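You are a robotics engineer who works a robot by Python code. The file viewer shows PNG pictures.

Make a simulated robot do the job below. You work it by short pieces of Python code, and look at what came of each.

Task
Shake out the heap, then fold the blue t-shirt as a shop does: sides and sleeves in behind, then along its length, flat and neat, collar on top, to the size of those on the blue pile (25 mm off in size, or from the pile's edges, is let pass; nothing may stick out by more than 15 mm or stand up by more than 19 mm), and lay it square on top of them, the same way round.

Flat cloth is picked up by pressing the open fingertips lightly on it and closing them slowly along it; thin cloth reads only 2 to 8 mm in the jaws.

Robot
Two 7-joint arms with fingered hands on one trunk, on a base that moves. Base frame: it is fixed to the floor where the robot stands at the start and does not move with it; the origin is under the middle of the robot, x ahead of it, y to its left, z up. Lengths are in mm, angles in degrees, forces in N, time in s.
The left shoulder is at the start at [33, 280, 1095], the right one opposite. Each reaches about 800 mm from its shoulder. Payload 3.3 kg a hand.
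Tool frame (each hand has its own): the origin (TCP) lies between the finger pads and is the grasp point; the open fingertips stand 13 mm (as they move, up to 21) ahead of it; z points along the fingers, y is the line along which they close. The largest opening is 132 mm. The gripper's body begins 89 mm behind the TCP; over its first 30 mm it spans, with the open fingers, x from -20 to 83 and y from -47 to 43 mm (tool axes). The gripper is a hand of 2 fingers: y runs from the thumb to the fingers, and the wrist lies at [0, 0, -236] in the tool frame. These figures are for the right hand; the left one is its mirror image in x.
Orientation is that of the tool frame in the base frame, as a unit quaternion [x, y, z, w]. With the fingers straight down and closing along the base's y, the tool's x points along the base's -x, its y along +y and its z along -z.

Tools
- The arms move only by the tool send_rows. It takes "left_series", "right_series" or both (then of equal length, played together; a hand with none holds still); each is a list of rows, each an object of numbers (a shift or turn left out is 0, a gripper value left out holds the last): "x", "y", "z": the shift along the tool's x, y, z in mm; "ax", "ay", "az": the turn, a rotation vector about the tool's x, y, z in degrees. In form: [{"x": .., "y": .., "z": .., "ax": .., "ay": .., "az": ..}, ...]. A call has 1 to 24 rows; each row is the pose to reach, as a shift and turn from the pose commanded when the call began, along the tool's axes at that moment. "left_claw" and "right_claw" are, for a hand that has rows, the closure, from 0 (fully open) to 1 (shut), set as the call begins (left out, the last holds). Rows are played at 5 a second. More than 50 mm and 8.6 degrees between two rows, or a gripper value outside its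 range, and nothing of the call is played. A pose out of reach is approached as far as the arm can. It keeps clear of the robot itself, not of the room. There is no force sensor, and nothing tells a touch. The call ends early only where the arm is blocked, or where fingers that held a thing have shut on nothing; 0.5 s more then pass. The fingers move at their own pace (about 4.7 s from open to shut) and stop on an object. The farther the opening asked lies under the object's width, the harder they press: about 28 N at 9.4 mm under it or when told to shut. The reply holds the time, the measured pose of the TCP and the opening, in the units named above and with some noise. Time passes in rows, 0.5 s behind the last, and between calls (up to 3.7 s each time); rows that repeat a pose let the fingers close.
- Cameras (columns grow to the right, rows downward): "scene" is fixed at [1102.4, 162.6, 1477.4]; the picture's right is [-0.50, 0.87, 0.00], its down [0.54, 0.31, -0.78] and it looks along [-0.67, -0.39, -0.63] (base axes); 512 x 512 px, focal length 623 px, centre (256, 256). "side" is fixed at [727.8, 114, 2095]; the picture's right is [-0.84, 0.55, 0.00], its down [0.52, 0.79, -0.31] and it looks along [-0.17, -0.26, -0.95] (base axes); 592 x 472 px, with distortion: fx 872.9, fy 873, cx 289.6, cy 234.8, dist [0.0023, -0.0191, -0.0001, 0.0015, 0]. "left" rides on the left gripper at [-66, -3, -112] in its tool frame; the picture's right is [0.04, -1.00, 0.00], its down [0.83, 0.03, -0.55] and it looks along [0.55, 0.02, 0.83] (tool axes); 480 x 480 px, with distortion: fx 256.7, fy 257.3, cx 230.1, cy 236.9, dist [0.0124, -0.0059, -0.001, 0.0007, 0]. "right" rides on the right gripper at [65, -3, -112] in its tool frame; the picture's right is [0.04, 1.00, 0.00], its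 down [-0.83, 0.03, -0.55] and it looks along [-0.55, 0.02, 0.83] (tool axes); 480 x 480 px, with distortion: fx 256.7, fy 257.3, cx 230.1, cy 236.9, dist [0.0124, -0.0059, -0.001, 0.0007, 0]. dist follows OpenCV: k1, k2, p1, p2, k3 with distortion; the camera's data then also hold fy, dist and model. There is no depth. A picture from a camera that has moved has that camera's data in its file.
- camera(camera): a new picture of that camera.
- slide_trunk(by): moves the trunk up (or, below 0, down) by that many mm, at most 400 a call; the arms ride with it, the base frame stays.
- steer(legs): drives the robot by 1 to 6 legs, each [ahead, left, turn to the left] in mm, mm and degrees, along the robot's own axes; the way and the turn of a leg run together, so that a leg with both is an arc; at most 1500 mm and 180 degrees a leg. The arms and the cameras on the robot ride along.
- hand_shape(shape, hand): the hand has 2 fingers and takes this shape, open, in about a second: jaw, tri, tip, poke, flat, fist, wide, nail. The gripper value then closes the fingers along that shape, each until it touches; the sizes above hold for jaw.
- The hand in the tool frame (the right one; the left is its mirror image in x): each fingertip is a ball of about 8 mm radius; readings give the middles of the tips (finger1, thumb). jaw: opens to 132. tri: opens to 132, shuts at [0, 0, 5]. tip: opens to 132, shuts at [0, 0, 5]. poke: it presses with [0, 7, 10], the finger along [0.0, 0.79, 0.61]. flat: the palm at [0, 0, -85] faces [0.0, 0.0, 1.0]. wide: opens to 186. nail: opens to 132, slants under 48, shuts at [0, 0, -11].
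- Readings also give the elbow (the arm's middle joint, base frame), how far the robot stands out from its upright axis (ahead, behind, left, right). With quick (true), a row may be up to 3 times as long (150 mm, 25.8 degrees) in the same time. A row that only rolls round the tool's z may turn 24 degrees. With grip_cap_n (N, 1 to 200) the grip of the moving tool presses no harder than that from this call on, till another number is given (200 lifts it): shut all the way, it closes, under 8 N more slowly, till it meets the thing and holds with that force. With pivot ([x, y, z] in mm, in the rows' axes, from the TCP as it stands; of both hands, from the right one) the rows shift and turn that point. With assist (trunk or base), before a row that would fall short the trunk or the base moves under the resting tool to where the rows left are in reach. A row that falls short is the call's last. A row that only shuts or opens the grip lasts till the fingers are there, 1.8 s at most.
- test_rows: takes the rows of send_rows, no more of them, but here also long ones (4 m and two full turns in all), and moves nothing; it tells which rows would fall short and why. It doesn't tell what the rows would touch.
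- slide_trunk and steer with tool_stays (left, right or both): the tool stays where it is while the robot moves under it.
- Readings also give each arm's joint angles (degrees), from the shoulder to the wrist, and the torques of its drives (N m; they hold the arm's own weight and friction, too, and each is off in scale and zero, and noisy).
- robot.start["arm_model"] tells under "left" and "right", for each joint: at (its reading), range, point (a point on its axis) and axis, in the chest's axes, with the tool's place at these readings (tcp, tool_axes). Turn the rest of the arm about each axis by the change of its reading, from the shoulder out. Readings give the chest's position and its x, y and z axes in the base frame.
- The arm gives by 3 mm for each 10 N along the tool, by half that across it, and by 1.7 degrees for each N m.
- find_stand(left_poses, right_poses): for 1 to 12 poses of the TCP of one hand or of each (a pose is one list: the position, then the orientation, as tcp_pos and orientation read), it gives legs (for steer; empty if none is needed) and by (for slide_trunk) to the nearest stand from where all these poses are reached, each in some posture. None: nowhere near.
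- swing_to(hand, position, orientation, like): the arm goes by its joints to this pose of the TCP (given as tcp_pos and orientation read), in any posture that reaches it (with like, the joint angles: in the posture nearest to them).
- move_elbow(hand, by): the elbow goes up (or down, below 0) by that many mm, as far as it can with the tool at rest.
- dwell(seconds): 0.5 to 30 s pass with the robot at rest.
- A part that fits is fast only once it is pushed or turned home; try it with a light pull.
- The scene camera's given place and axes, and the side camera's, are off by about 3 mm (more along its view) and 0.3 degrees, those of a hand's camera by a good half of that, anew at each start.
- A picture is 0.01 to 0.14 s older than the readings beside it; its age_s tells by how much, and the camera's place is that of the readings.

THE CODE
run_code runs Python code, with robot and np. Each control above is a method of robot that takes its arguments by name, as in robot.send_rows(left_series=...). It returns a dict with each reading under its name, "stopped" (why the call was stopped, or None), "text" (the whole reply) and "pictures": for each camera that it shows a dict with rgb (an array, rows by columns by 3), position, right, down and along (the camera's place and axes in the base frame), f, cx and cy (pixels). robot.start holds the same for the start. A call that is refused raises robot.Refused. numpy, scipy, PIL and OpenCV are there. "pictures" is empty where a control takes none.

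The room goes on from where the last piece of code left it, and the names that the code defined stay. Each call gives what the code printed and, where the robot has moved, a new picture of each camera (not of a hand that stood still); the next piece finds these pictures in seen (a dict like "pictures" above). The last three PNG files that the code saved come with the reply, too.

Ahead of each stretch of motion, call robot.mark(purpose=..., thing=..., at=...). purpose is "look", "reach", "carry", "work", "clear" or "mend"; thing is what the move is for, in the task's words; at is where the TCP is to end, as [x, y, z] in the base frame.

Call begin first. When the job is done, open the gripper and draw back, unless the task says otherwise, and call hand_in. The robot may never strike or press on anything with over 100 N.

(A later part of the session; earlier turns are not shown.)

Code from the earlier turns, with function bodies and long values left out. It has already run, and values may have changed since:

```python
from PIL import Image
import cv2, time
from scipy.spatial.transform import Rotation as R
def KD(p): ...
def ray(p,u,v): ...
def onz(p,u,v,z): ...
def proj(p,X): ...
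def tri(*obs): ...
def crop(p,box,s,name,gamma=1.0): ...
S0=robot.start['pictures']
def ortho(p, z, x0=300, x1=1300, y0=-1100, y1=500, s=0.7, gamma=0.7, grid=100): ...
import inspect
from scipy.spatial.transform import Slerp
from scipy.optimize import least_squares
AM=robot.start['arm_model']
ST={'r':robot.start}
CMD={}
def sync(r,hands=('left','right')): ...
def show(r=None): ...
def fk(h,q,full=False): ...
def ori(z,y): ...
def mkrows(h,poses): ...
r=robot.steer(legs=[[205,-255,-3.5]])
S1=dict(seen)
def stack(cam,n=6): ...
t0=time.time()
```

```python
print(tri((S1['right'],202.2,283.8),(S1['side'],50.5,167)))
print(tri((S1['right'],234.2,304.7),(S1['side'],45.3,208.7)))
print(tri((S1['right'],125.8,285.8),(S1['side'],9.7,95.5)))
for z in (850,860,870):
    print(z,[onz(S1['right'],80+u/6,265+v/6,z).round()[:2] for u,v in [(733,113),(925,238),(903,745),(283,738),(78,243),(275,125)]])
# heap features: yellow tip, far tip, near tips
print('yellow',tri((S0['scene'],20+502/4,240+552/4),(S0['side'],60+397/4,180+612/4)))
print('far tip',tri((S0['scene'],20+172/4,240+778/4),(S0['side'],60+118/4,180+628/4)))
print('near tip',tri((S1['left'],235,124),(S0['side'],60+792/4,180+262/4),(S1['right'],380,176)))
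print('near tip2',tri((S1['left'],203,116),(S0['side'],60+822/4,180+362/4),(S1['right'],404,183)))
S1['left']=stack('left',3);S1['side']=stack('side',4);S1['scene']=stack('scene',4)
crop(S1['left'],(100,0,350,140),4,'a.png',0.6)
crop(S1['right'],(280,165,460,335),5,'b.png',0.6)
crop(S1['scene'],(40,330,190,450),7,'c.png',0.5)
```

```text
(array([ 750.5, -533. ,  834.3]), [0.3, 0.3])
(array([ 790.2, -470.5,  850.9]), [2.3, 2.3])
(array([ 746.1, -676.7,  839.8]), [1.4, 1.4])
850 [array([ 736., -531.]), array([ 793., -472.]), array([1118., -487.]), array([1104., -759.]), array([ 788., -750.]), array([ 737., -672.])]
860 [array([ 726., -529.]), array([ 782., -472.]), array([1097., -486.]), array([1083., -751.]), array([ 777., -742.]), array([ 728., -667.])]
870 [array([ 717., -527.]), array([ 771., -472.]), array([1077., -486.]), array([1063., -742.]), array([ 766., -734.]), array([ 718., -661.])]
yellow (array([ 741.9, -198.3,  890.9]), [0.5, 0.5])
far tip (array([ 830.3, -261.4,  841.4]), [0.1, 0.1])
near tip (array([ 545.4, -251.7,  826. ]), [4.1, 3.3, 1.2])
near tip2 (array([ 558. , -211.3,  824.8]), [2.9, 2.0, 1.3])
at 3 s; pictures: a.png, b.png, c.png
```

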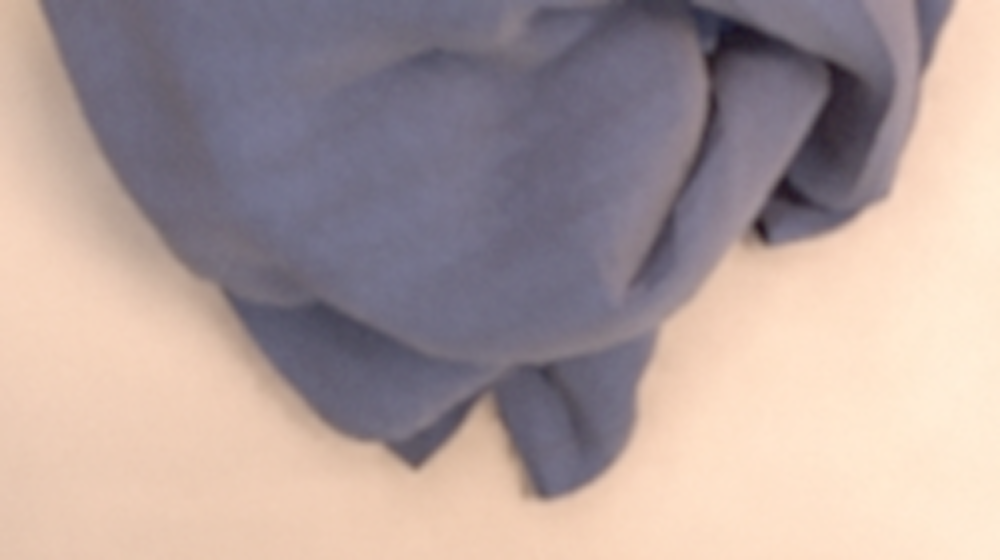

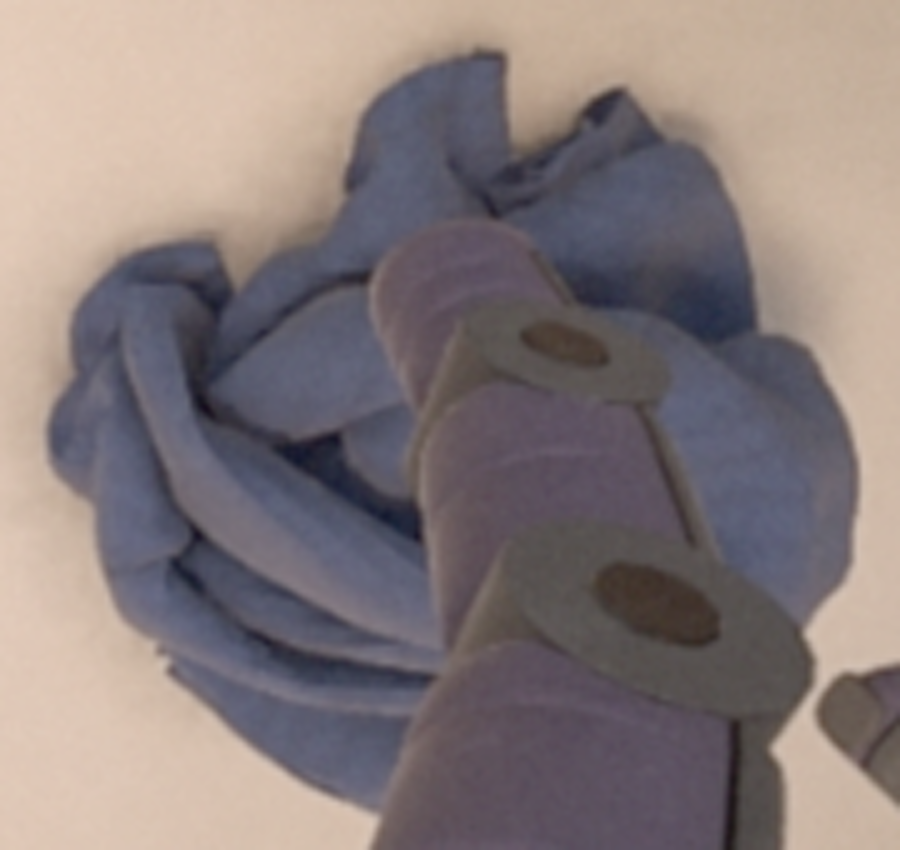

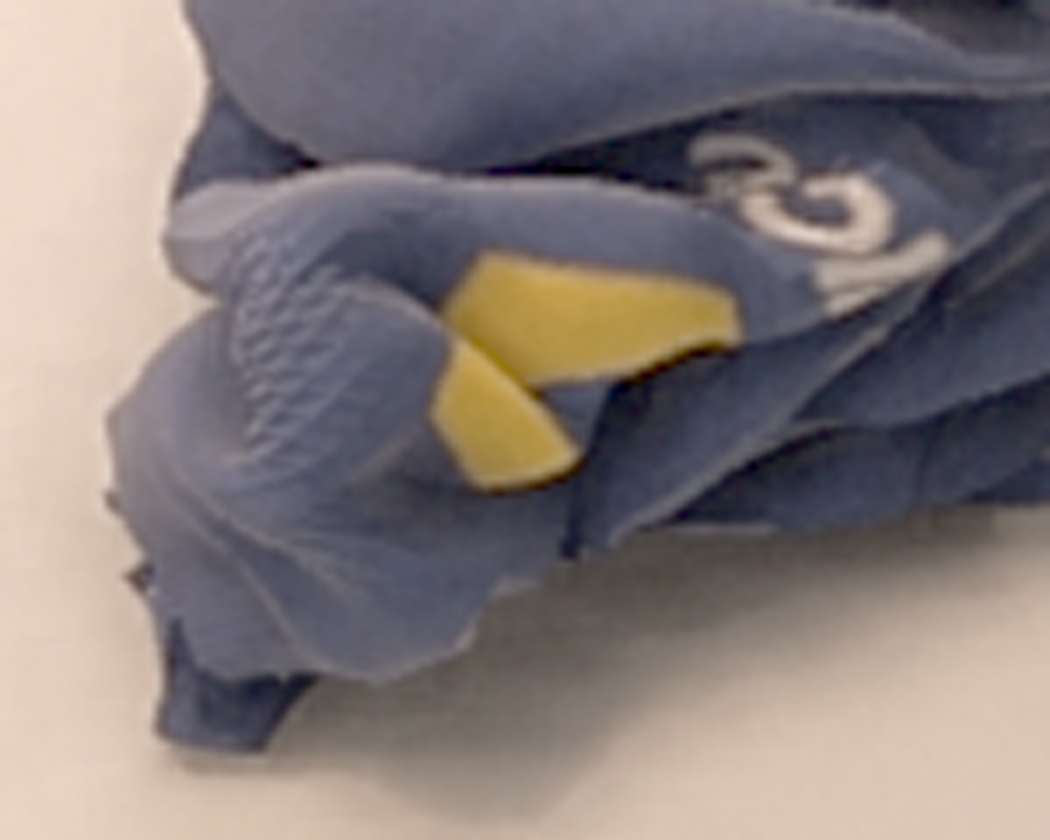

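```python
from scipy.interpolate import PchipInterpolator
def path(h,wps,n=None,step=40,astep=7,ease=True,knots=None,start=None):
    s0=start or CMD[h]
    P=np.array([s0[0]]+[w[0] for w in wps],float);Rs=[s0[1]]
    for w in wps: Rs.append(w[1] if w[1] is not None else Rs[-1])
    seg=np.array([max(np.linalg.norm(P[i+1]-P[i])/step,np.degrees((Rs[i].inv()*Rs[i+1]).magnitude())/astep,1e-3) for i in range(len(wps))])
    s=np.r_[0,np.cumsum(seg)];tot=s[-1];s=s/tot
    if knots is not None: s=np.r_[0,knots]
    if n is None: n=int(np.ceil(tot))+(2 if ease else 0)
    f=PchipInterpolator(s,P) if len(P)>2 else (lambda u:P[0]+np.outer(u,P[1]-P[0]))
    sl=Slerp(s,R.concatenate(Rs))
    w=np.ones(n)
    if ease and n>=5: w[0]=w[-1]=.4;w[1]=w[-2]=.8
    u=np.clip(np.cumsum(w)/w.sum(),0,1)
    return [(p,sl(x)) for p,x in zip(f(u),u)]
def maxstep(h,ps):
    q=[CMD[h]]+list(ps)
    return max(np.linalg.norm(q[i+1][0]-q[i][0]) for i in range(len(ps))),max(np.degrees((q[i].inv()*q[i+1]).magnitude()) if False else np.degrees((q[i][1].inv()*q[i+1][1]).magnitude()) for i in range(len(ps)))
def plan(L=None,Rt=None,n=None,**kw):
    if n is None: n=max(len(path(h,w,**kw)) for h,w in (('left',L),('right',Rt)) if w)
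    while True:
        out={h:path(h,w,n=n,**kw) for h,w in (('left',L),('right',Rt)) if w}
        if all(maxstep(h,p)[0]<49.5 and maxstep(h,p)[1]<8.5 for h,p in out.items()): return out
        n+=1
def test(pl):
    n=max(len(p) for p in pl.values());idx=sorted(set(np.linspace(0,n-1,min(n,24)).round().astype(int)))
    r=robot.test_rows(**{h+'_series':mkrows(h,[p[i] for i in idx]) for h,p in pl.items()})
    print('TEST',n,'rows:',r['text'][:900]);return r
def play(pl,lc=None,rc=None,quiet=False,**kw):
    n=max(len(p) for p in pl.values());k=int(np.ceil(n/24));cuts=np.linspace(0,n,k+1).round().astype(int)
    for a,b in zip(cuts[:-1],cuts[1:]):
        args={h+'_series':mkrows(h,p[a:b]) for h,p in pl.items()}
        if lc is not None and a==0: args['left_claw']=lc
        if rc is not None and a==0: args['right_claw']=rc
        r=robot.send_rows(**args,**kw);ST['r']=r
        for h,p in pl.items(): CMD[h]=(np.array(p[b-1][0],float),p[b-1][1])
        if r['stopped']:
            print('STOPPED',r['text'][:700]);sync(r,list(pl));show();return r
    if not quiet:
        show()
        for h in pl: print('  err',h,(np.array(r[h+'_tcp_pos'])-CMD[h][0]).round(1),round(np.degrees((R.from_quat(r[h+'_orientation']).inv()*CMD[h][1]).magnitude()),1))
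    return r
def hold(hs,n): return {h:[CMD[h]]*n for h in hs}
def tdir(tilt,az):
    t=np.radians(tilt);a=np.radians(az);return np.array([np.sin(t)*np.cos(a),np.sin(t)*np.sin(a),-np.cos(t)])
def hdir(az): a=np.radians(az);return np.array([np.cos(a),np.sin(a),0])
pl=plan(L=[([700,-262,1075],ori(tdir(18,-20),hdir(80))),([815,-275,975],ori(tdir(28,-25),hdir(75)))])
r=test(pl);print(r.keys())
```

```text
TEST 10 rows: left hand would fall short: row 6, 7, 8, 9, 10 (row 6: the arm would meet the robot's body; short by 11.0 mm and 1.0 degrees; another posture of the arm reaches the last pose; with assist the robot looks for a place from which the rows are in reach)
left fingertips at the last pose, as now bent (base frame): [[838.0, -204.0, 966.0], [794.0, -346.0, 977.0]]
dict_keys(['stopped', 'text', 'left hand would fall short', 'left fingertips at the last pose, as now bent (base frame)', 'pictures'])
at 3 s; pictures: scene, side
```

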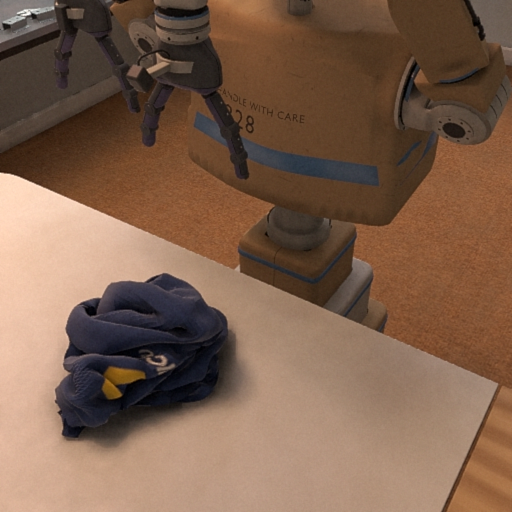

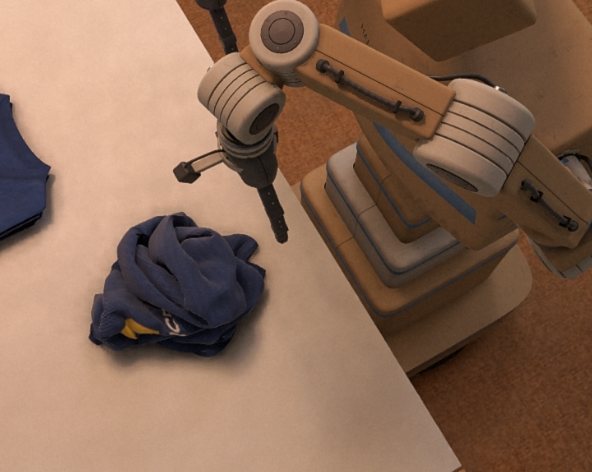

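```python
def chest(r=None):
    r=r or ST['r'];return np.array(r['chest position'],float),np.array(r['chest axes'],float).T
def chest_at(x,y,hd,dz=0):
    Rz=R.from_euler('z',hd,degrees=True).as_matrix()
    return np.array([x,y,0])+Rz@np.array([18,-0.8,1095.7+dz]),Rz@R.from_euler('y',3.74,degrees=True).as_matrix()
def ik(h,p,Rr,q0,ch=None,w=0.002,margin=3,q2min=-10):
    c,A=ch or chest();pc=A.T@(np.array(p,float)-c);Rc=A.T@Rr.as_matrix()
    rg=np.array(AM[h]['range']);lo=rg[:,0]+margin;hi=rg[:,1]-margin;lo[1]=q2min
    q0=np.clip(q0,lo+.01,hi-.01)
    def f(q):
        P,M=fk(h,q);return np.r_[P-pc,R.from_matrix(Rc.T@M).as_rotvec()*200,w*(q-q0)]
    s=least_squares(f,q0,bounds=(lo,hi),max_nfev=60)
    return s.x,np.linalg.norm(s.fun[:6])
def iks(h,p,Rr,ch=None,n=12,seed=0):
    rs=np.random.RandomState(seed);rg=np.array(AM[h]['range']);out=[]
    c,A=ch or chest()
    for i in range(n):
        q,e=ik(h,p,Rr,rs.uniform(rg[:,0],rg[:,1]),ch)
        out.append((round(e,1),q.round().astype(int).tolist(),(c+A@fk(h,q,True)[2][3]).round().astype(int).tolist()))
    return sorted(out)
for o in iks('left',[815,-275,975],ori(tdir(28,-25),hdir(75))): print(o)
for o in iks('right',[815,-275,880],ori(tdir(35,20),hdir(110))): print(o)
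for tilt in (25,35,45):
    test(plan(Rt=[([700,-330,1050],ori(tdir(tilt*.7,20),hdir(105))),([815,-275,880],ori(tdir(tilt,22),hdir(112)))]))
    test(plan(L=[([700,-262,1075],ori(tdir(tilt*.8,-25),hdir(75))),([815,-275,880],ori(tdir(tilt,-28),hdir(65)))]))
```

```text
(np.float64(14.3), [121, -10, -123, 46, -53, 27, -124], [501, -70, 1213])
(np.float64(14.3), [121, -10, -123, 46, -53, 27, -124], [501, -70, 1213])
(np.float64(14.3), [121, -10, -123, 46, -53, 27, -124], [501, -70, 1213])
(np.float64(14.3), [121, -10, -123, 46, -53, 27, -124], [501, -70, 1213])
(np.float64(14.3), [121, -10, -123, 46, -53, 27, -124], [501, -70, 1213])
(np.float64(27.8), [96, -10, -20, 23, -73, -60, 169], [528, -58, 1133])
(np.float64(27.8), [96, -10, -20, 23, -73, -60, 169], [528, -58, 1133])
(np.float64(27.8), [96, -10, -20, 23, -73, -60, 169], [528, -58, 1133])
(np.float64(57.7), [109, -10, 144, 5, 72, 31, -18], [531, -32, 1151])
(np.float64(68.0), [70, -10, -45, 77, 69, -112, 60], [511, -67, 1001])
(np.float64(68.0), [70, -10, -45, 77, 69, -112, 60], [511, -67, 1001])
(np.float64(667.4), [-63, -10, -144, 141, -81, 112, 169], [-25, -30, 1004])
(np.float64(5.4), [95, -10, -79, 39, -63, -21, 16], [499, -479, 1106])
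(np.float64(5.4), [95, -10, -79, 39, -63, -21, 16], [499, -479, 1106])
(np.float64(5.4), [95, -10, -79, 39, -63, -21, 17], [499, -479, 1106])
(np.float64(5.4), [95, -10, -79, 39, -63, -21, 17], [499, -479, 1106])
(np.float64(5.4), [95, -10, -79, 39, -63, -21, 17], [499, -479, 1106])
(np.float64(5.4), [95, -10, -79, 39, -63, -21, 17], [499, -479, 1106])
(np.float64(5.4), [95, -10, -79, 39, -63, -21, 17], [499, -479, 1106])
(np.float64(5.4), [95, -10, -79, 39, -63, -21, 17], [499, -479, 1106])
(np.float64(84.7), [96, -10, 144, 5, 62, 20, 139], [505, -523, 1087])
(np.float64(84.7), [96, -10, 144, 5, 62, 20, 139], [505, -523, 1087])
(np.float64(166.4), [57, -10, -23, 80, 81, -112, 169], [460, -493, 945])
(np.float64(237.5), [103, -10, -144, 5, 81, 108, -169], [501, -490, 1118])
TEST 15 rows: right hand would fall short: row 10, 11, 12, 13, 14, 15 (row 10: the arm would meet the robot's body; short by 24.0 mm and 1.0 degrees; no clear posture reaches the last pose from here; it does with the base 100.0 mm ahead and 0.0 to the left; it does with the tool turned by [13.0, -6.0, 5.0] degrees about the base axes; with assist the robot looks for a place from which the rows are in reach)
right fingertips at the last pose, as now bent (base frame): [[789.0, -205.0, 877.0], [844.0, -342.0, 877.0]]
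TEST 12 rows: left hand would fall short: row 7, 8, 9, 10, 11, 12 (row 7: the arm would meet the robot's body; short by 21.0 mm and 1.0 degrees; another posture of the arm reaches the last pose; with assist the robot looks for a place from which the rows are in reach)
left fingertips at the last pose, as now bent (base frame): [[848.0, -208.0, 875.0], [784.0, -343.0, 878.0]]
TEST 15 rows: every row is in reach
right fingertips at the last pose, as now bent (base frame): [[789.0, -205.0, 877.0], [845.0, -342.0, 877.0]]
TEST 13 rows: every row is in reach
left fingertips at the last pose, as now bent (base frame): [[849.0, -209.0, 875.0], [784.0, -343.0, 879.0]]
TEST 15 rows: every row is in reach
right fingertips at the last pose, as now bent (base frame): [[790.0, -204.0, 878.0], [845.0, -342.0, 878.0]]
TEST 14 rows: every row is in reach
left fingertips at the last pose, as now bent (base frame): [[850.0, -209.0, 876.0], [784.0, -343.0, 880.0]]
at 3 s; pictures: scene, side
```

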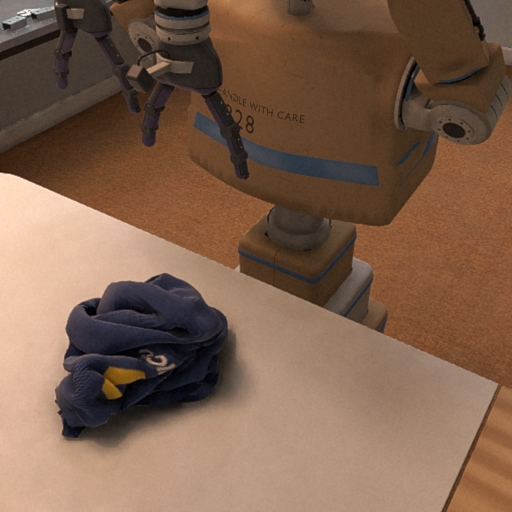

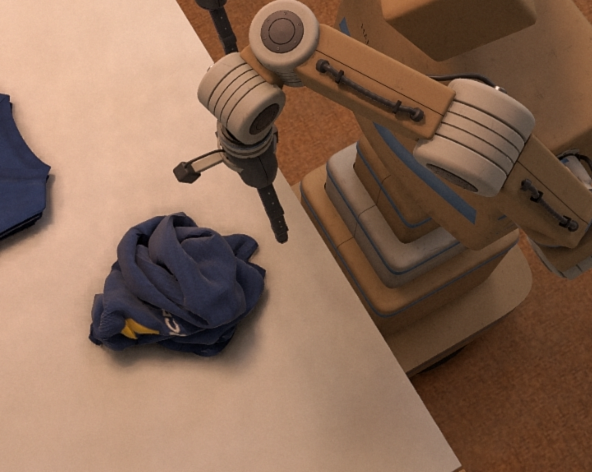

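```python
pl=plan(L=[([700,-258,1060],ori(tdir(30,-25),hdir(75))),([795,-262,945],ori(tdir(38,-28),hdir(65)))])
r=test(pl)
if 'every row' in r['text']:
    robot.mark(purpose='reach',thing='collar end of the heap',at=[795,-262,945])
    t0=time.time();r=play(pl,lc=0.45);print(time.time()-t0)
```

```text
TEST 11 rows: every row is in reach
left fingertips at the last pose, as now bent (base frame): [[829.0, -196.0, 940.0], [764.0, -330.0, 944.0]]
t 6.0 stopped None base [196.1, -257.3, -3.9] chest [214.8, -259.5, 1095.7] [0.9959, -0.0622, -0.0659]
  left [793.9, -261.3, 946.2] z [ 0.54 -0.29 -0.79] y [ 0.44  0.9  -0.03] w 75.1 q [126.3, 0.3, -127.2, 76.3, -38.3, 8.1, -116.4] elb [501.0, -17.0, 1239.0]
  right [468.5, -474.8, 1087.0] z [-0.  0. -1.] y [0.06 1.   0.  ] w 131.9 q [164.2, 23.6, -112.9, 110.8, -76.7, 62.3, 81.4] elb [309.0, -638.0, 1353.0]
  err left [-1.1  0.7  1.2] 0.3
4.009915828704834
at 6 s; pictures: scene, left, side
```

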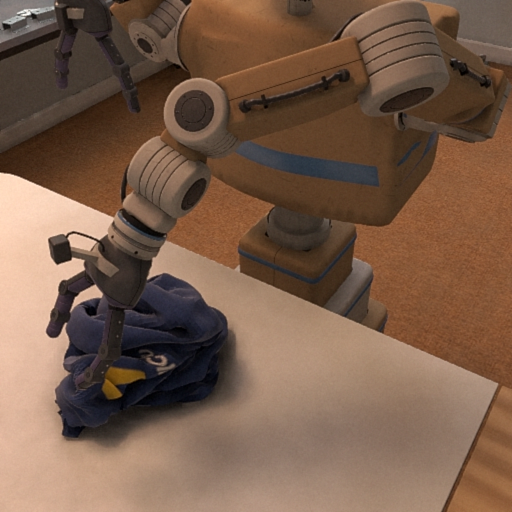

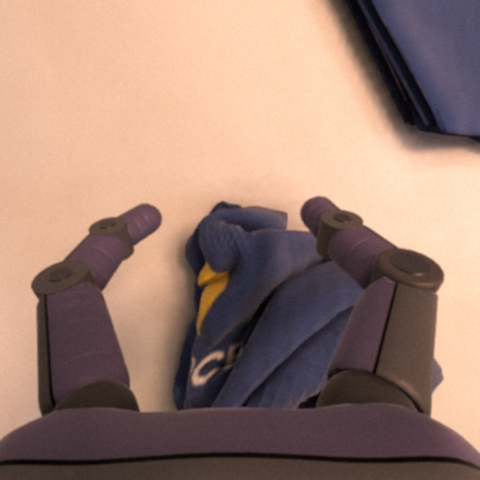

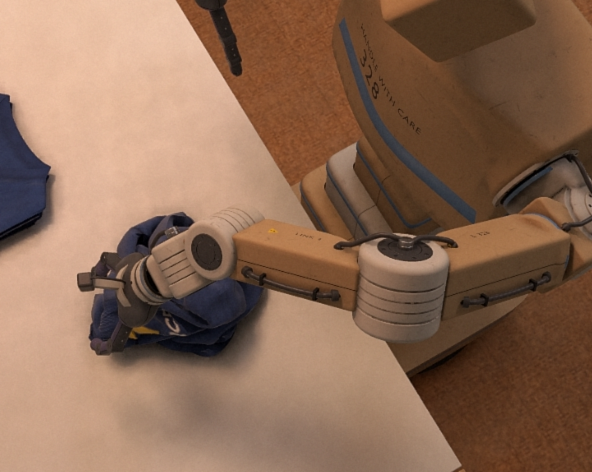

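```python
S2={'left':stack('left',4)}
crop(S2['left'],(160,180,340,340),6,'a.png',0.6)
crop(S2['left'],(320,0,480,160),5,'b.png',0.6)
print(tri((S2['left'],287,212),(S0['side'],60+140/4,180+458/4)))
print(tri((S2['left'],225,238),(S0['side'],60+175/4,180+560/4),(S0['scene'],20+250/4,240+560/4)))
print(tri((S2['left'],198,334),(S0['side'],60+397/4,180+612/4),(S0['scene'],20+502/4,240+552/4)))
print(ST['r']['left_fingertips'])
```

```text
(array([ 797.2, -353.2,  722.8]), [1.3, 1.3])
(array([ 792.6, -253.9,  904.8]), [3.4, 4.4, 3.0])
(array([ 739.3, -203.9,  880.9]), [3.3, 4.2, 2.9])
[[0.5, 43.4, 6.0], [0.3, -46.4, 4.7]]
at 6 s; pictures: a.png, b.png
```

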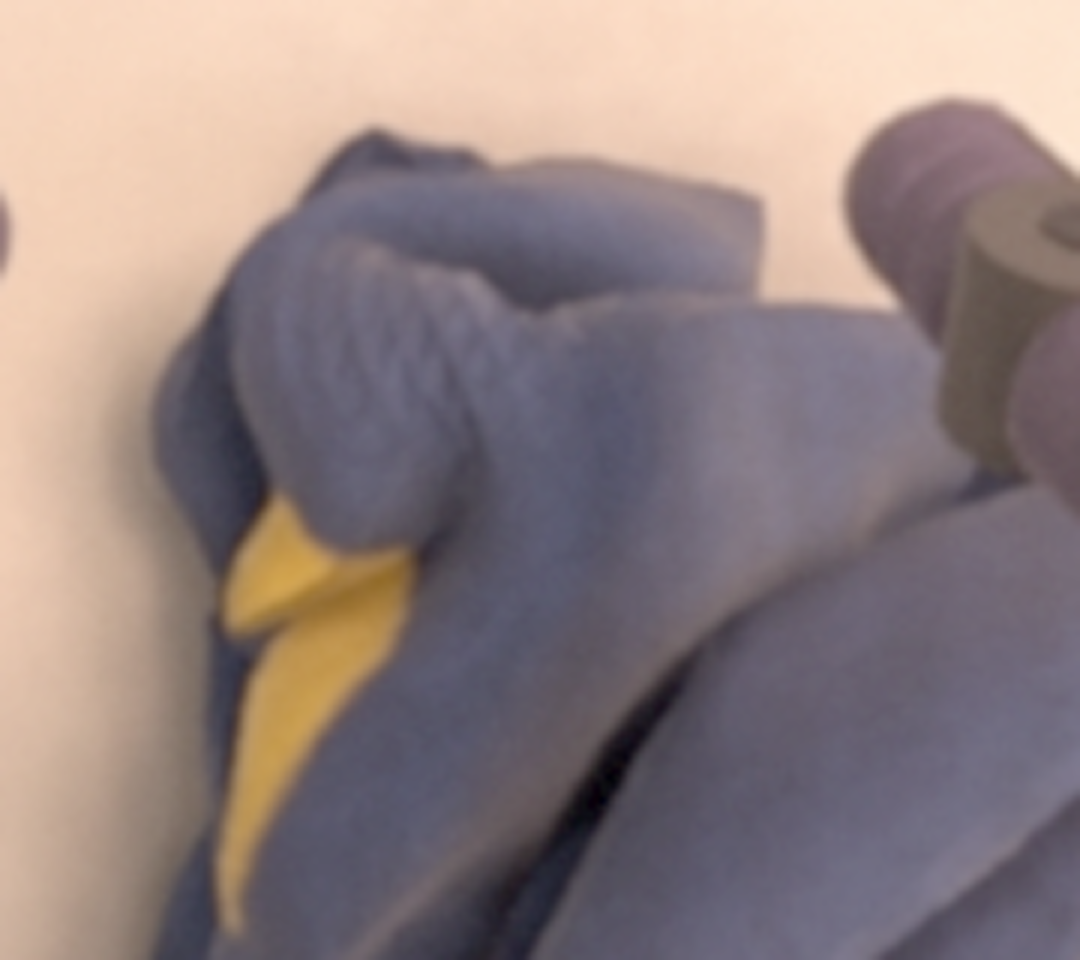

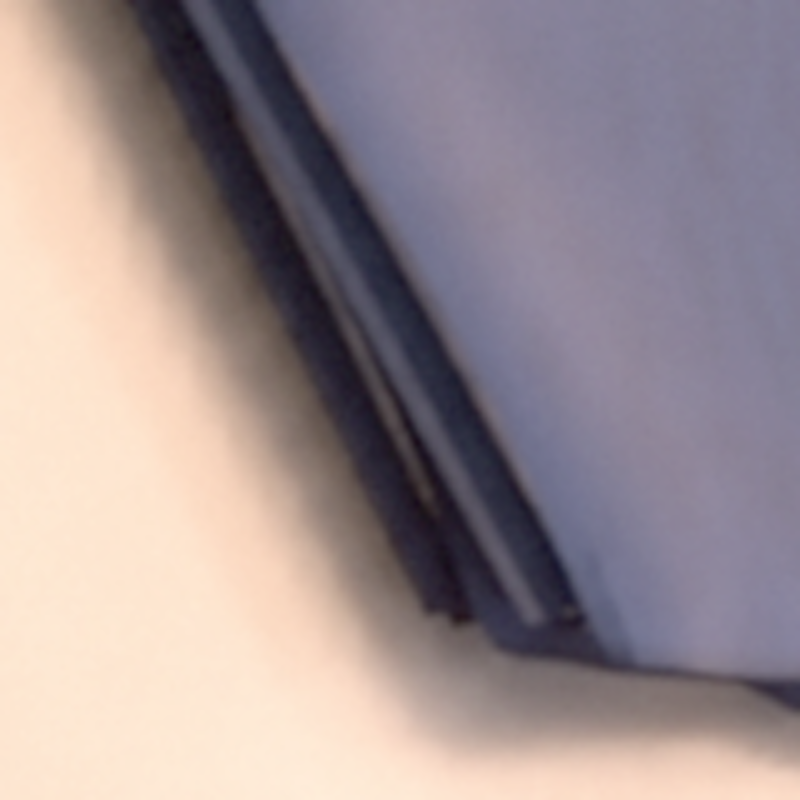

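```python
pl=plan(L=[([815,-266,866],ori(tdir(34,-28),hdir(65)))],step=25)
r=test(pl)
if 'every row' in r['text']:
    robot.mark(purpose='reach',thing='collar end of the heap',at=[815,-266,866])
    t0=time.time();r=play(pl);r=play(hold(['left'],12),lc=1);print(time.time()-t0)
```

```text
TEST 6 rows: every row is in reach
left fingertips at the last pose, as now bent (base frame): [[836.0, -227.0, 861.0], [796.0, -308.0, 864.0]]
t 7.5 stopped None base [196.1, -257.3, -3.9] chest [215.0, -259.6, 1096.1] [0.9959, -0.0622, -0.066]
  left [813.8, -265.1, 867.5] z [ 0.49 -0.26 -0.83] y [ 0.44  0.9  -0.03] w 75.1 q [113.6, -4.4, -128.9, 62.5, -37.6, 9.4, -123.2] elb [522.0, -42.0, 1178.0]
  right [468.6, -474.9, 1087.0] z [-0.  0. -1.] y [0.06 1.   0.  ] w 131.9 q [164.2, 23.6, -112.8, 110.9, -76.7, 62.3, 81.5] elb [309.0, -638.0, 1354.0]
  err left [-1.2  0.9  1.5] 0.1
t 12.8 stopped None base [196.1, -257.3, -3.9] chest [215.0, -259.6, 1096.1] [0.9959, -0.0622, -0.0659]
  left [813.8, -265.1, 867.7] z [ 0.49 -0.27 -0.83] y [ 0.44  0.9  -0.03] w 0.0 q [113.6, -4.4, -128.9, 62.6, -37.6, 9.3, -123.2] elb [522.0, -42.0, 1178.0]
  right [468.6, -475.0, 1087.0] z [-0.  0. -1.] y [0.06 1.   0.  ] w 131.9 q [164.2, 23.6, -112.8, 110.9, -76.7, 62.3, 81.5] elb [309.0, -638.0, 1354.0]
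  err left [-1.2  0.9  1.7] 0.3
216.36226749420166
at 13 s; pictures: scene, left, side
```

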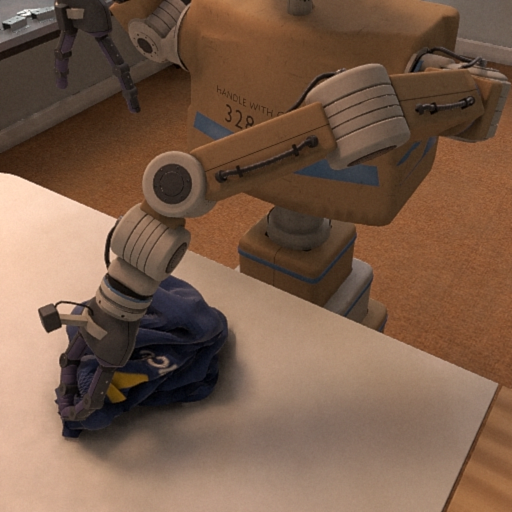

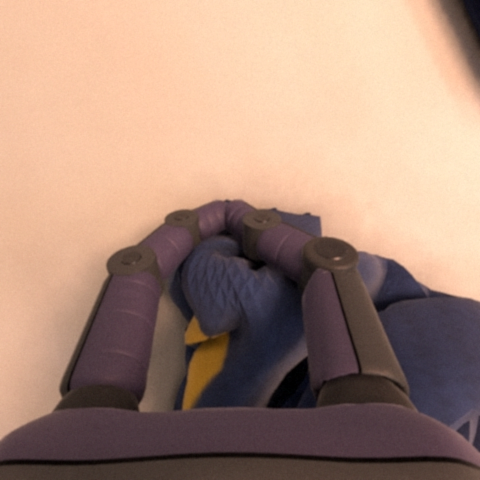

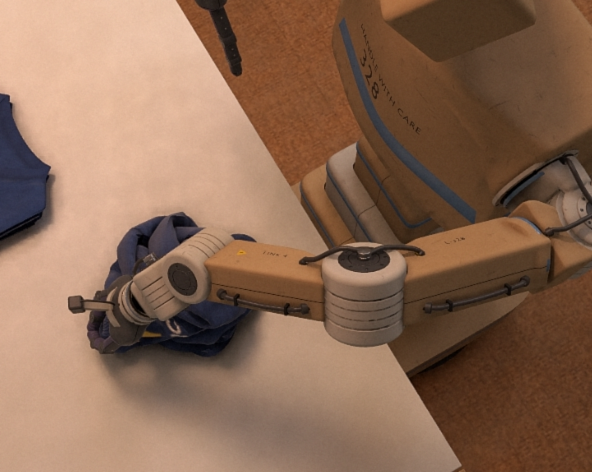

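```python
S3=dict(seen)
print(ST['r']['text'])
crop(S3['left'],(160,180,340,340),6,'a.png',0.6)
crop(S3['scene'],(30,330,170,460),7,'b.png',0.5)
crop(S3['side'],(60,260,180,380),7,'c.png',0.5)
```

```text
t: 12.8
left_tcp_pos: [813.8, -265.1, 867.7]
left_orientation: [0.211, 0.932, -0.079, 0.283]
left_grip_width: 0.0
left_shape: jaw
left_fingertips: [[-0.3, 5.2, 6.2], [0.5, -4.0, 4.8]]
left_joint angles: [113.6, -4.4, -128.9, 62.6, -37.6, 9.3, -123.2]
left_joint torques: [16.14, 1.61, 3.65, -3.33, 0.44, -0.36, 0.01]
left_elbow: [522.0, -42.0, 1178.0]
right_tcp_pos: [468.6, -475.0, 1087.0]
right_orientation: [0.032, 0.999, 0.002, -0.001]
right_grip_width: 131.9
right_shape: jaw
right_fingertips: [[0.5, 74.1, 5.0], [-0.2, -74.1, 5.0]]
right_joint angles: [164.2, 23.6, -112.8, 110.9, -76.7, 62.3, 81.5]
right_joint torques: [6.98, -1.31, 2.67, -3.69, -0.08, -0.04, 0.17]
right_elbow: [309.0, -638.0, 1354.0]
left joints allow a turn about the tool's z of: [60.0, -360.0]
trunk travel left (down, up): [-378.0, 383.0]
robot x, y, heading: [196.1, -257.3, -3.9]
stands out: [630.0, 280.0, 340.0, 440.0]
chest position: [215.0, -259.6, 1096.1]
chest axes: [[0.9959, -0.0622, -0.0659], [0.0624, 0.998, 0.0008], [0.0657, -0.0049, 0.9978]]
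at 13 s; pictures: a.png, b.png, c.png
```

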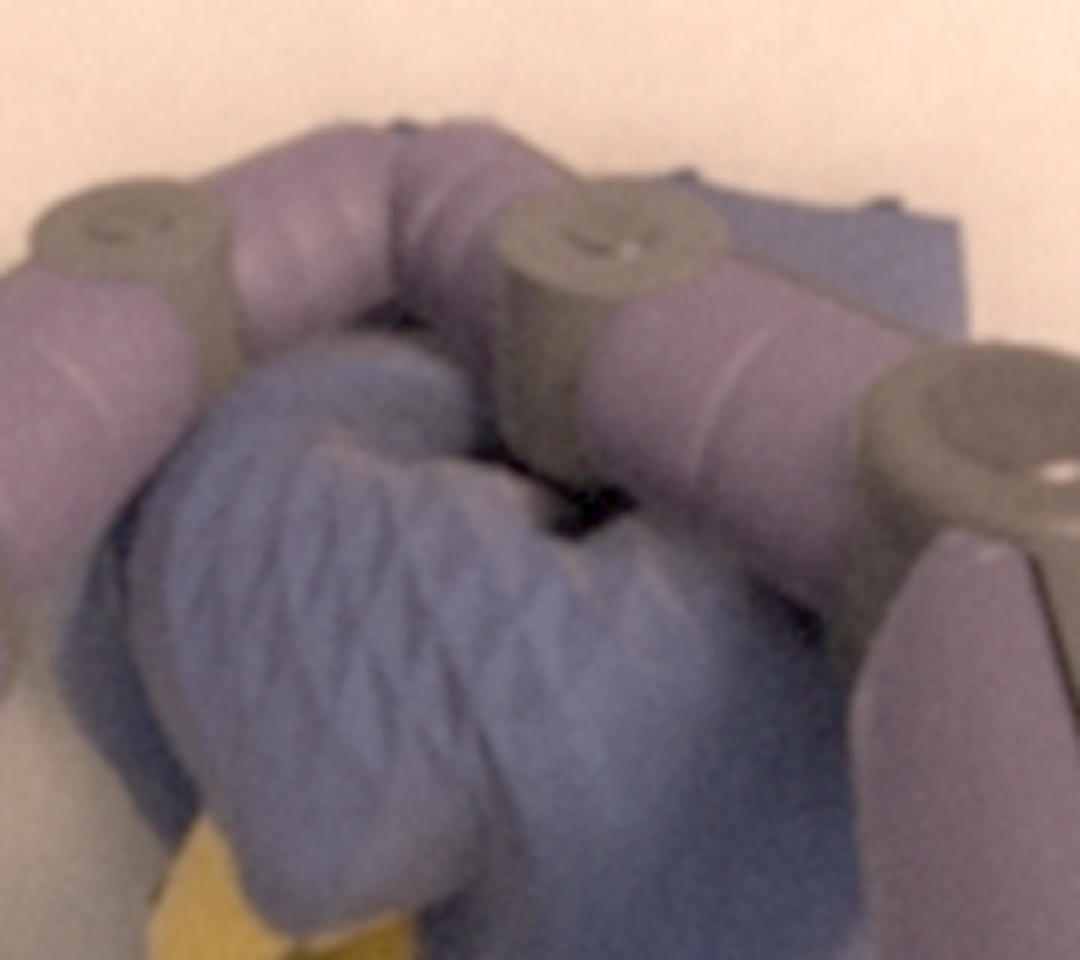

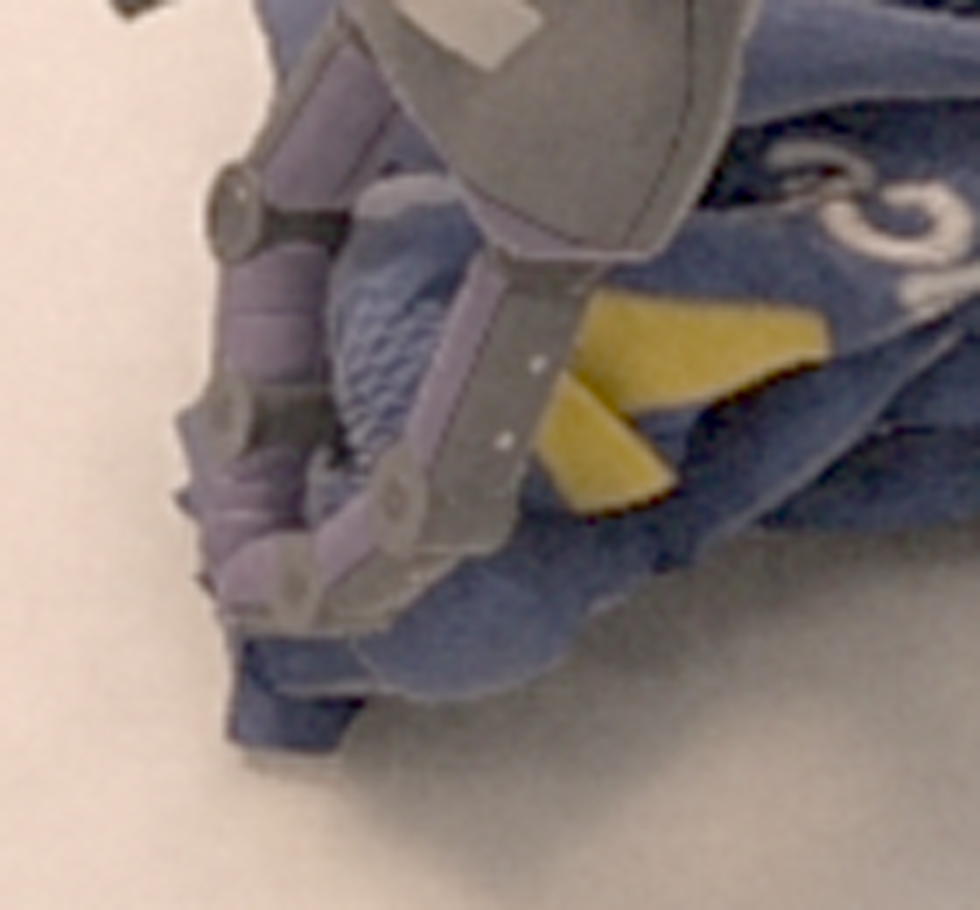

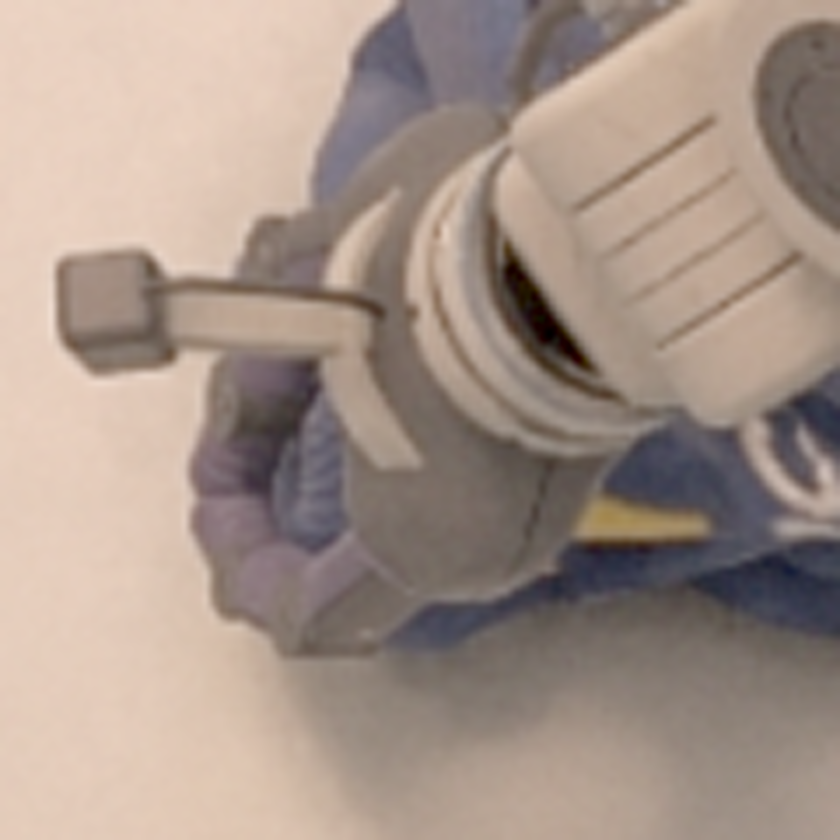

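```python
o=ori(tdir(29,-28),hdir(65))
pl=plan(L=[([812,-264,895],None),([790,-254,895],o),([787,-253,862],o)],n=12)
r=test(pl)
if 'every row' in r['text']:
    robot.mark(purpose='mend',thing='collar end of the heap (first pinch missed)',at=[787,-253,862])
    t0=time.time();r=play(pl,lc=0.45);S4=r['pictures'];print(list(S4));r=play(hold(['left'],10),lc=1);print(time.time()-t0,r['left_fingertips'])
```

```text
TEST 12 rows: every row is in reach
left fingertips at the last pose, as now bent (base frame): [[791.0, -248.0, 858.0], [786.0, -257.0, 859.0]]
t 15.7 stopped None base [196.1, -257.3, -3.9] chest [214.8, -259.6, 1096.1] [0.9959, -0.0622, -0.0658]
  left [785.9, -251.9, 863.5] z [ 0.43 -0.23 -0.87] y [ 0.44  0.9  -0.02] w 72.2 q [115.9, -3.0, -128.0, 67.8, -41.5, 11.7, -121.7] elb [520.0, -35.0, 1190.0]
  right [468.5, -474.9, 1087.1] z [-0.  0. -1.] y [0.06 1.   0.  ] w 131.9 q [164.2, 23.6, -112.8, 110.9, -76.7, 62.3, 81.5] elb [309.0, -638.0, 1354.0]
  err left [-1.1  1.1  1.5] 0.2
[]
t 21.1 stopped None base [196.1, -257.3, -3.9] chest [214.8, -259.7, 1096.1] [0.9959, -0.0622, -0.0658]
  left [785.9, -252.5, 863.4] z [ 0.43 -0.23 -0.87] y [ 0.44  0.9  -0.02] w 3.8 q [115.9, -3.1, -128.0, 67.7, -41.6, 11.7, -121.7] elb [520.0, -35.0, 1190.0]
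  right [468.6, -475.0, 1087.0] z [-0.  0. -1.] y [0.06 1.   0.  ] w 131.9 q [164.2, 23.6, -112.8, 110.9, -76.7, 62.3, 81.5] elb [310.0, -638.0, 1354.0]
  err left [-1.1  0.5  1.4] 0.2
382.68349981307983 [[-0.5, 8.6, 5.5], [0.0, -11.2, 4.5]]
at 21 s; pictures: scene, left, side
```

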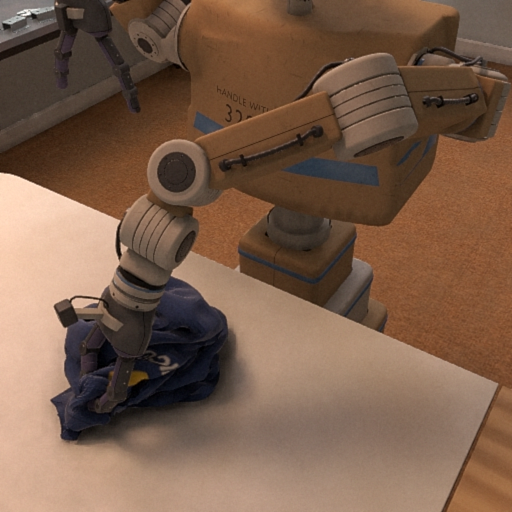

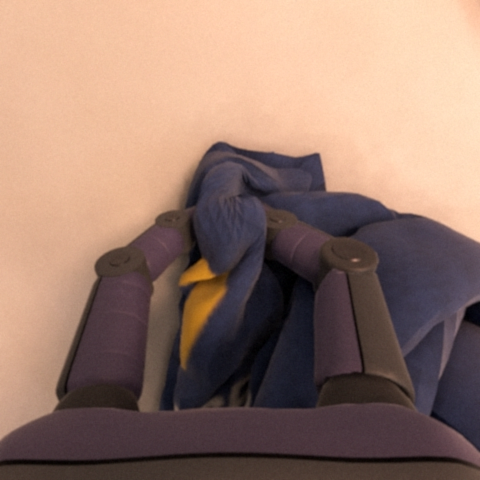

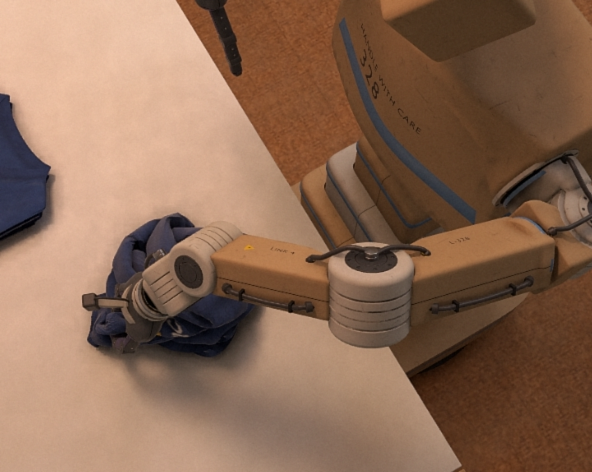

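```python
pl=plan(L=[([760,-245,1000],ori(tdir(38,-30),hdir(62))),([690,-170,1275],ori(tdir(62,-32),hdir(58)))],
        Rt=[([500,-440,1130],ori(tdir(55,50),hdir(140)))])
r=test(pl)
if 'every row' in r['text']:
    robot.mark(purpose='work',thing='lift the heap to shake it out',at=[690,-170,1275])
    t0=time.time();r=play(pl);print(time.time()-t0,r['left_fingertips'])
```

```text
TEST 13 rows: every row is in reach
left fingertips at the last pose, as now bent (base frame): [[697.0, -163.0, 1273.0], [686.0, -180.0, 1273.0]]
right fingertips at the last pose, as now bent (base frame): [[445.0, -388.0, 1128.0], [558.0, -484.0, 1128.0]]
t 24.9 stopped None base [196.1, -257.3, -3.9] chest [213.6, -259.4, 1096.1] [0.996, -0.0622, -0.0647]
  left [688.2, -168.5, 1276.3] z [ 0.75 -0.47 -0.47] y [ 0.53  0.85 -0.  ] w 3.8 q [155.4, 31.8, -97.3, 96.3, -61.1, 12.1, -126.7] elb [383.0, 141.0, 1326.0]
  right [498.6, -438.6, 1131.4] z [ 0.53  0.62 -0.58] y [-0.76  0.64 -0.  ] w 131.9 q [147.4, 68.0, -81.0, 141.9, -55.4, 26.2, 52.8] elb [273.0, -803.0, 1207.0]
  err left [-1.8  1.5  1.3] 0.2
  err right [-1.4  1.4  1.4] 0.3
155.82392239570618 [[-0.5, 8.6, 5.5], [0.0, -11.2, 4.5]]
at 25 s; pictures: scene, right, left, side
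```

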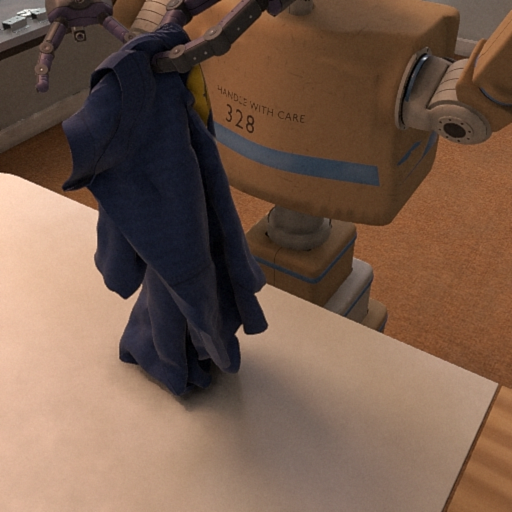

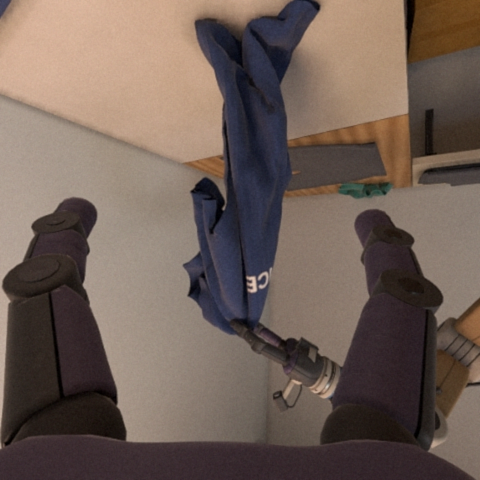

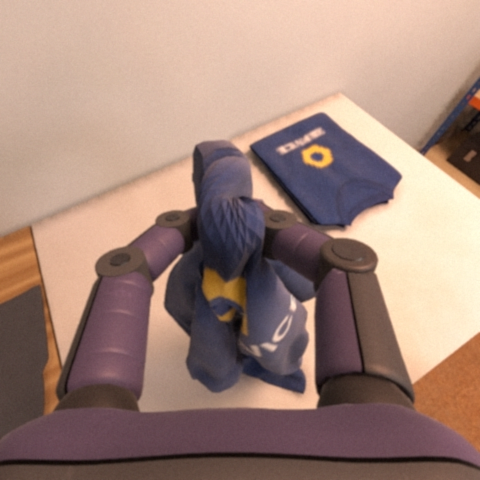

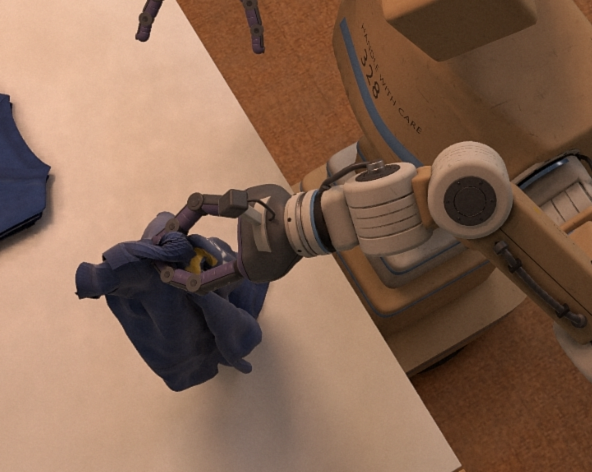

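```python
def crop(p,box,s,name,gamma=1.0,rot=False,norm=False,ticks=True):
    im=p['rgb'][box[1]:box[3],box[0]:box[2]].astype(np.float32)/255.
    if norm: im=np.clip(im/norm,0,1)
    im=cv2.resize(im**gamma,None,fx=s,fy=s,interpolation=cv2.INTER_CUBIC)
    im=np.ascontiguousarray((255*np.clip(im,0,1)).astype(np.uint8))
    if rot: im=np.ascontiguousarray(im[::-1,::-1])
    if ticks:
        H,W=im.shape[:2]
        for u in range(int(np.ceil(box[0]/20)*20),box[2],20):
            c=int((u-box[0]+.5)*s);c=W-c if rot else c
            cv2.line(im,(c,0),(c,8),(0,255,0),1);cv2.putText(im,str(u),(c+2,18),0,.4,(0,160,0),1)
        for v in range(int(np.ceil(box[1]/20)*20),box[3],20):
            c=int((v-box[1]+.5)*s);c=H-c if rot else c
            cv2.line(im,(0,c),(8,c),(0,255,0),1);cv2.putText(im,str(v),(10,c+4),0,.4,(0,160,0),1)
    Image.fromarray(im).save(name)
def snap(cams=('scene','side','left','right'),n=5): return {c:stack(c,n) for c in cams}
t0=time.time();S5=snap();print(time.time()-t0)
crop(S5['scene'],(40,10,290,410),3,'a.png',0.7,norm=.45)
crop(S5['right'],(160,0,340,360),3.4,'b.png',0.8,rot=True,norm=.6)
crop(S5['side'],(60,200,290,410),5,'c.png',0.8,norm=.55)
```

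```text
33.510560512542725
at 27 s; pictures: a.png, b.png, c.png
```

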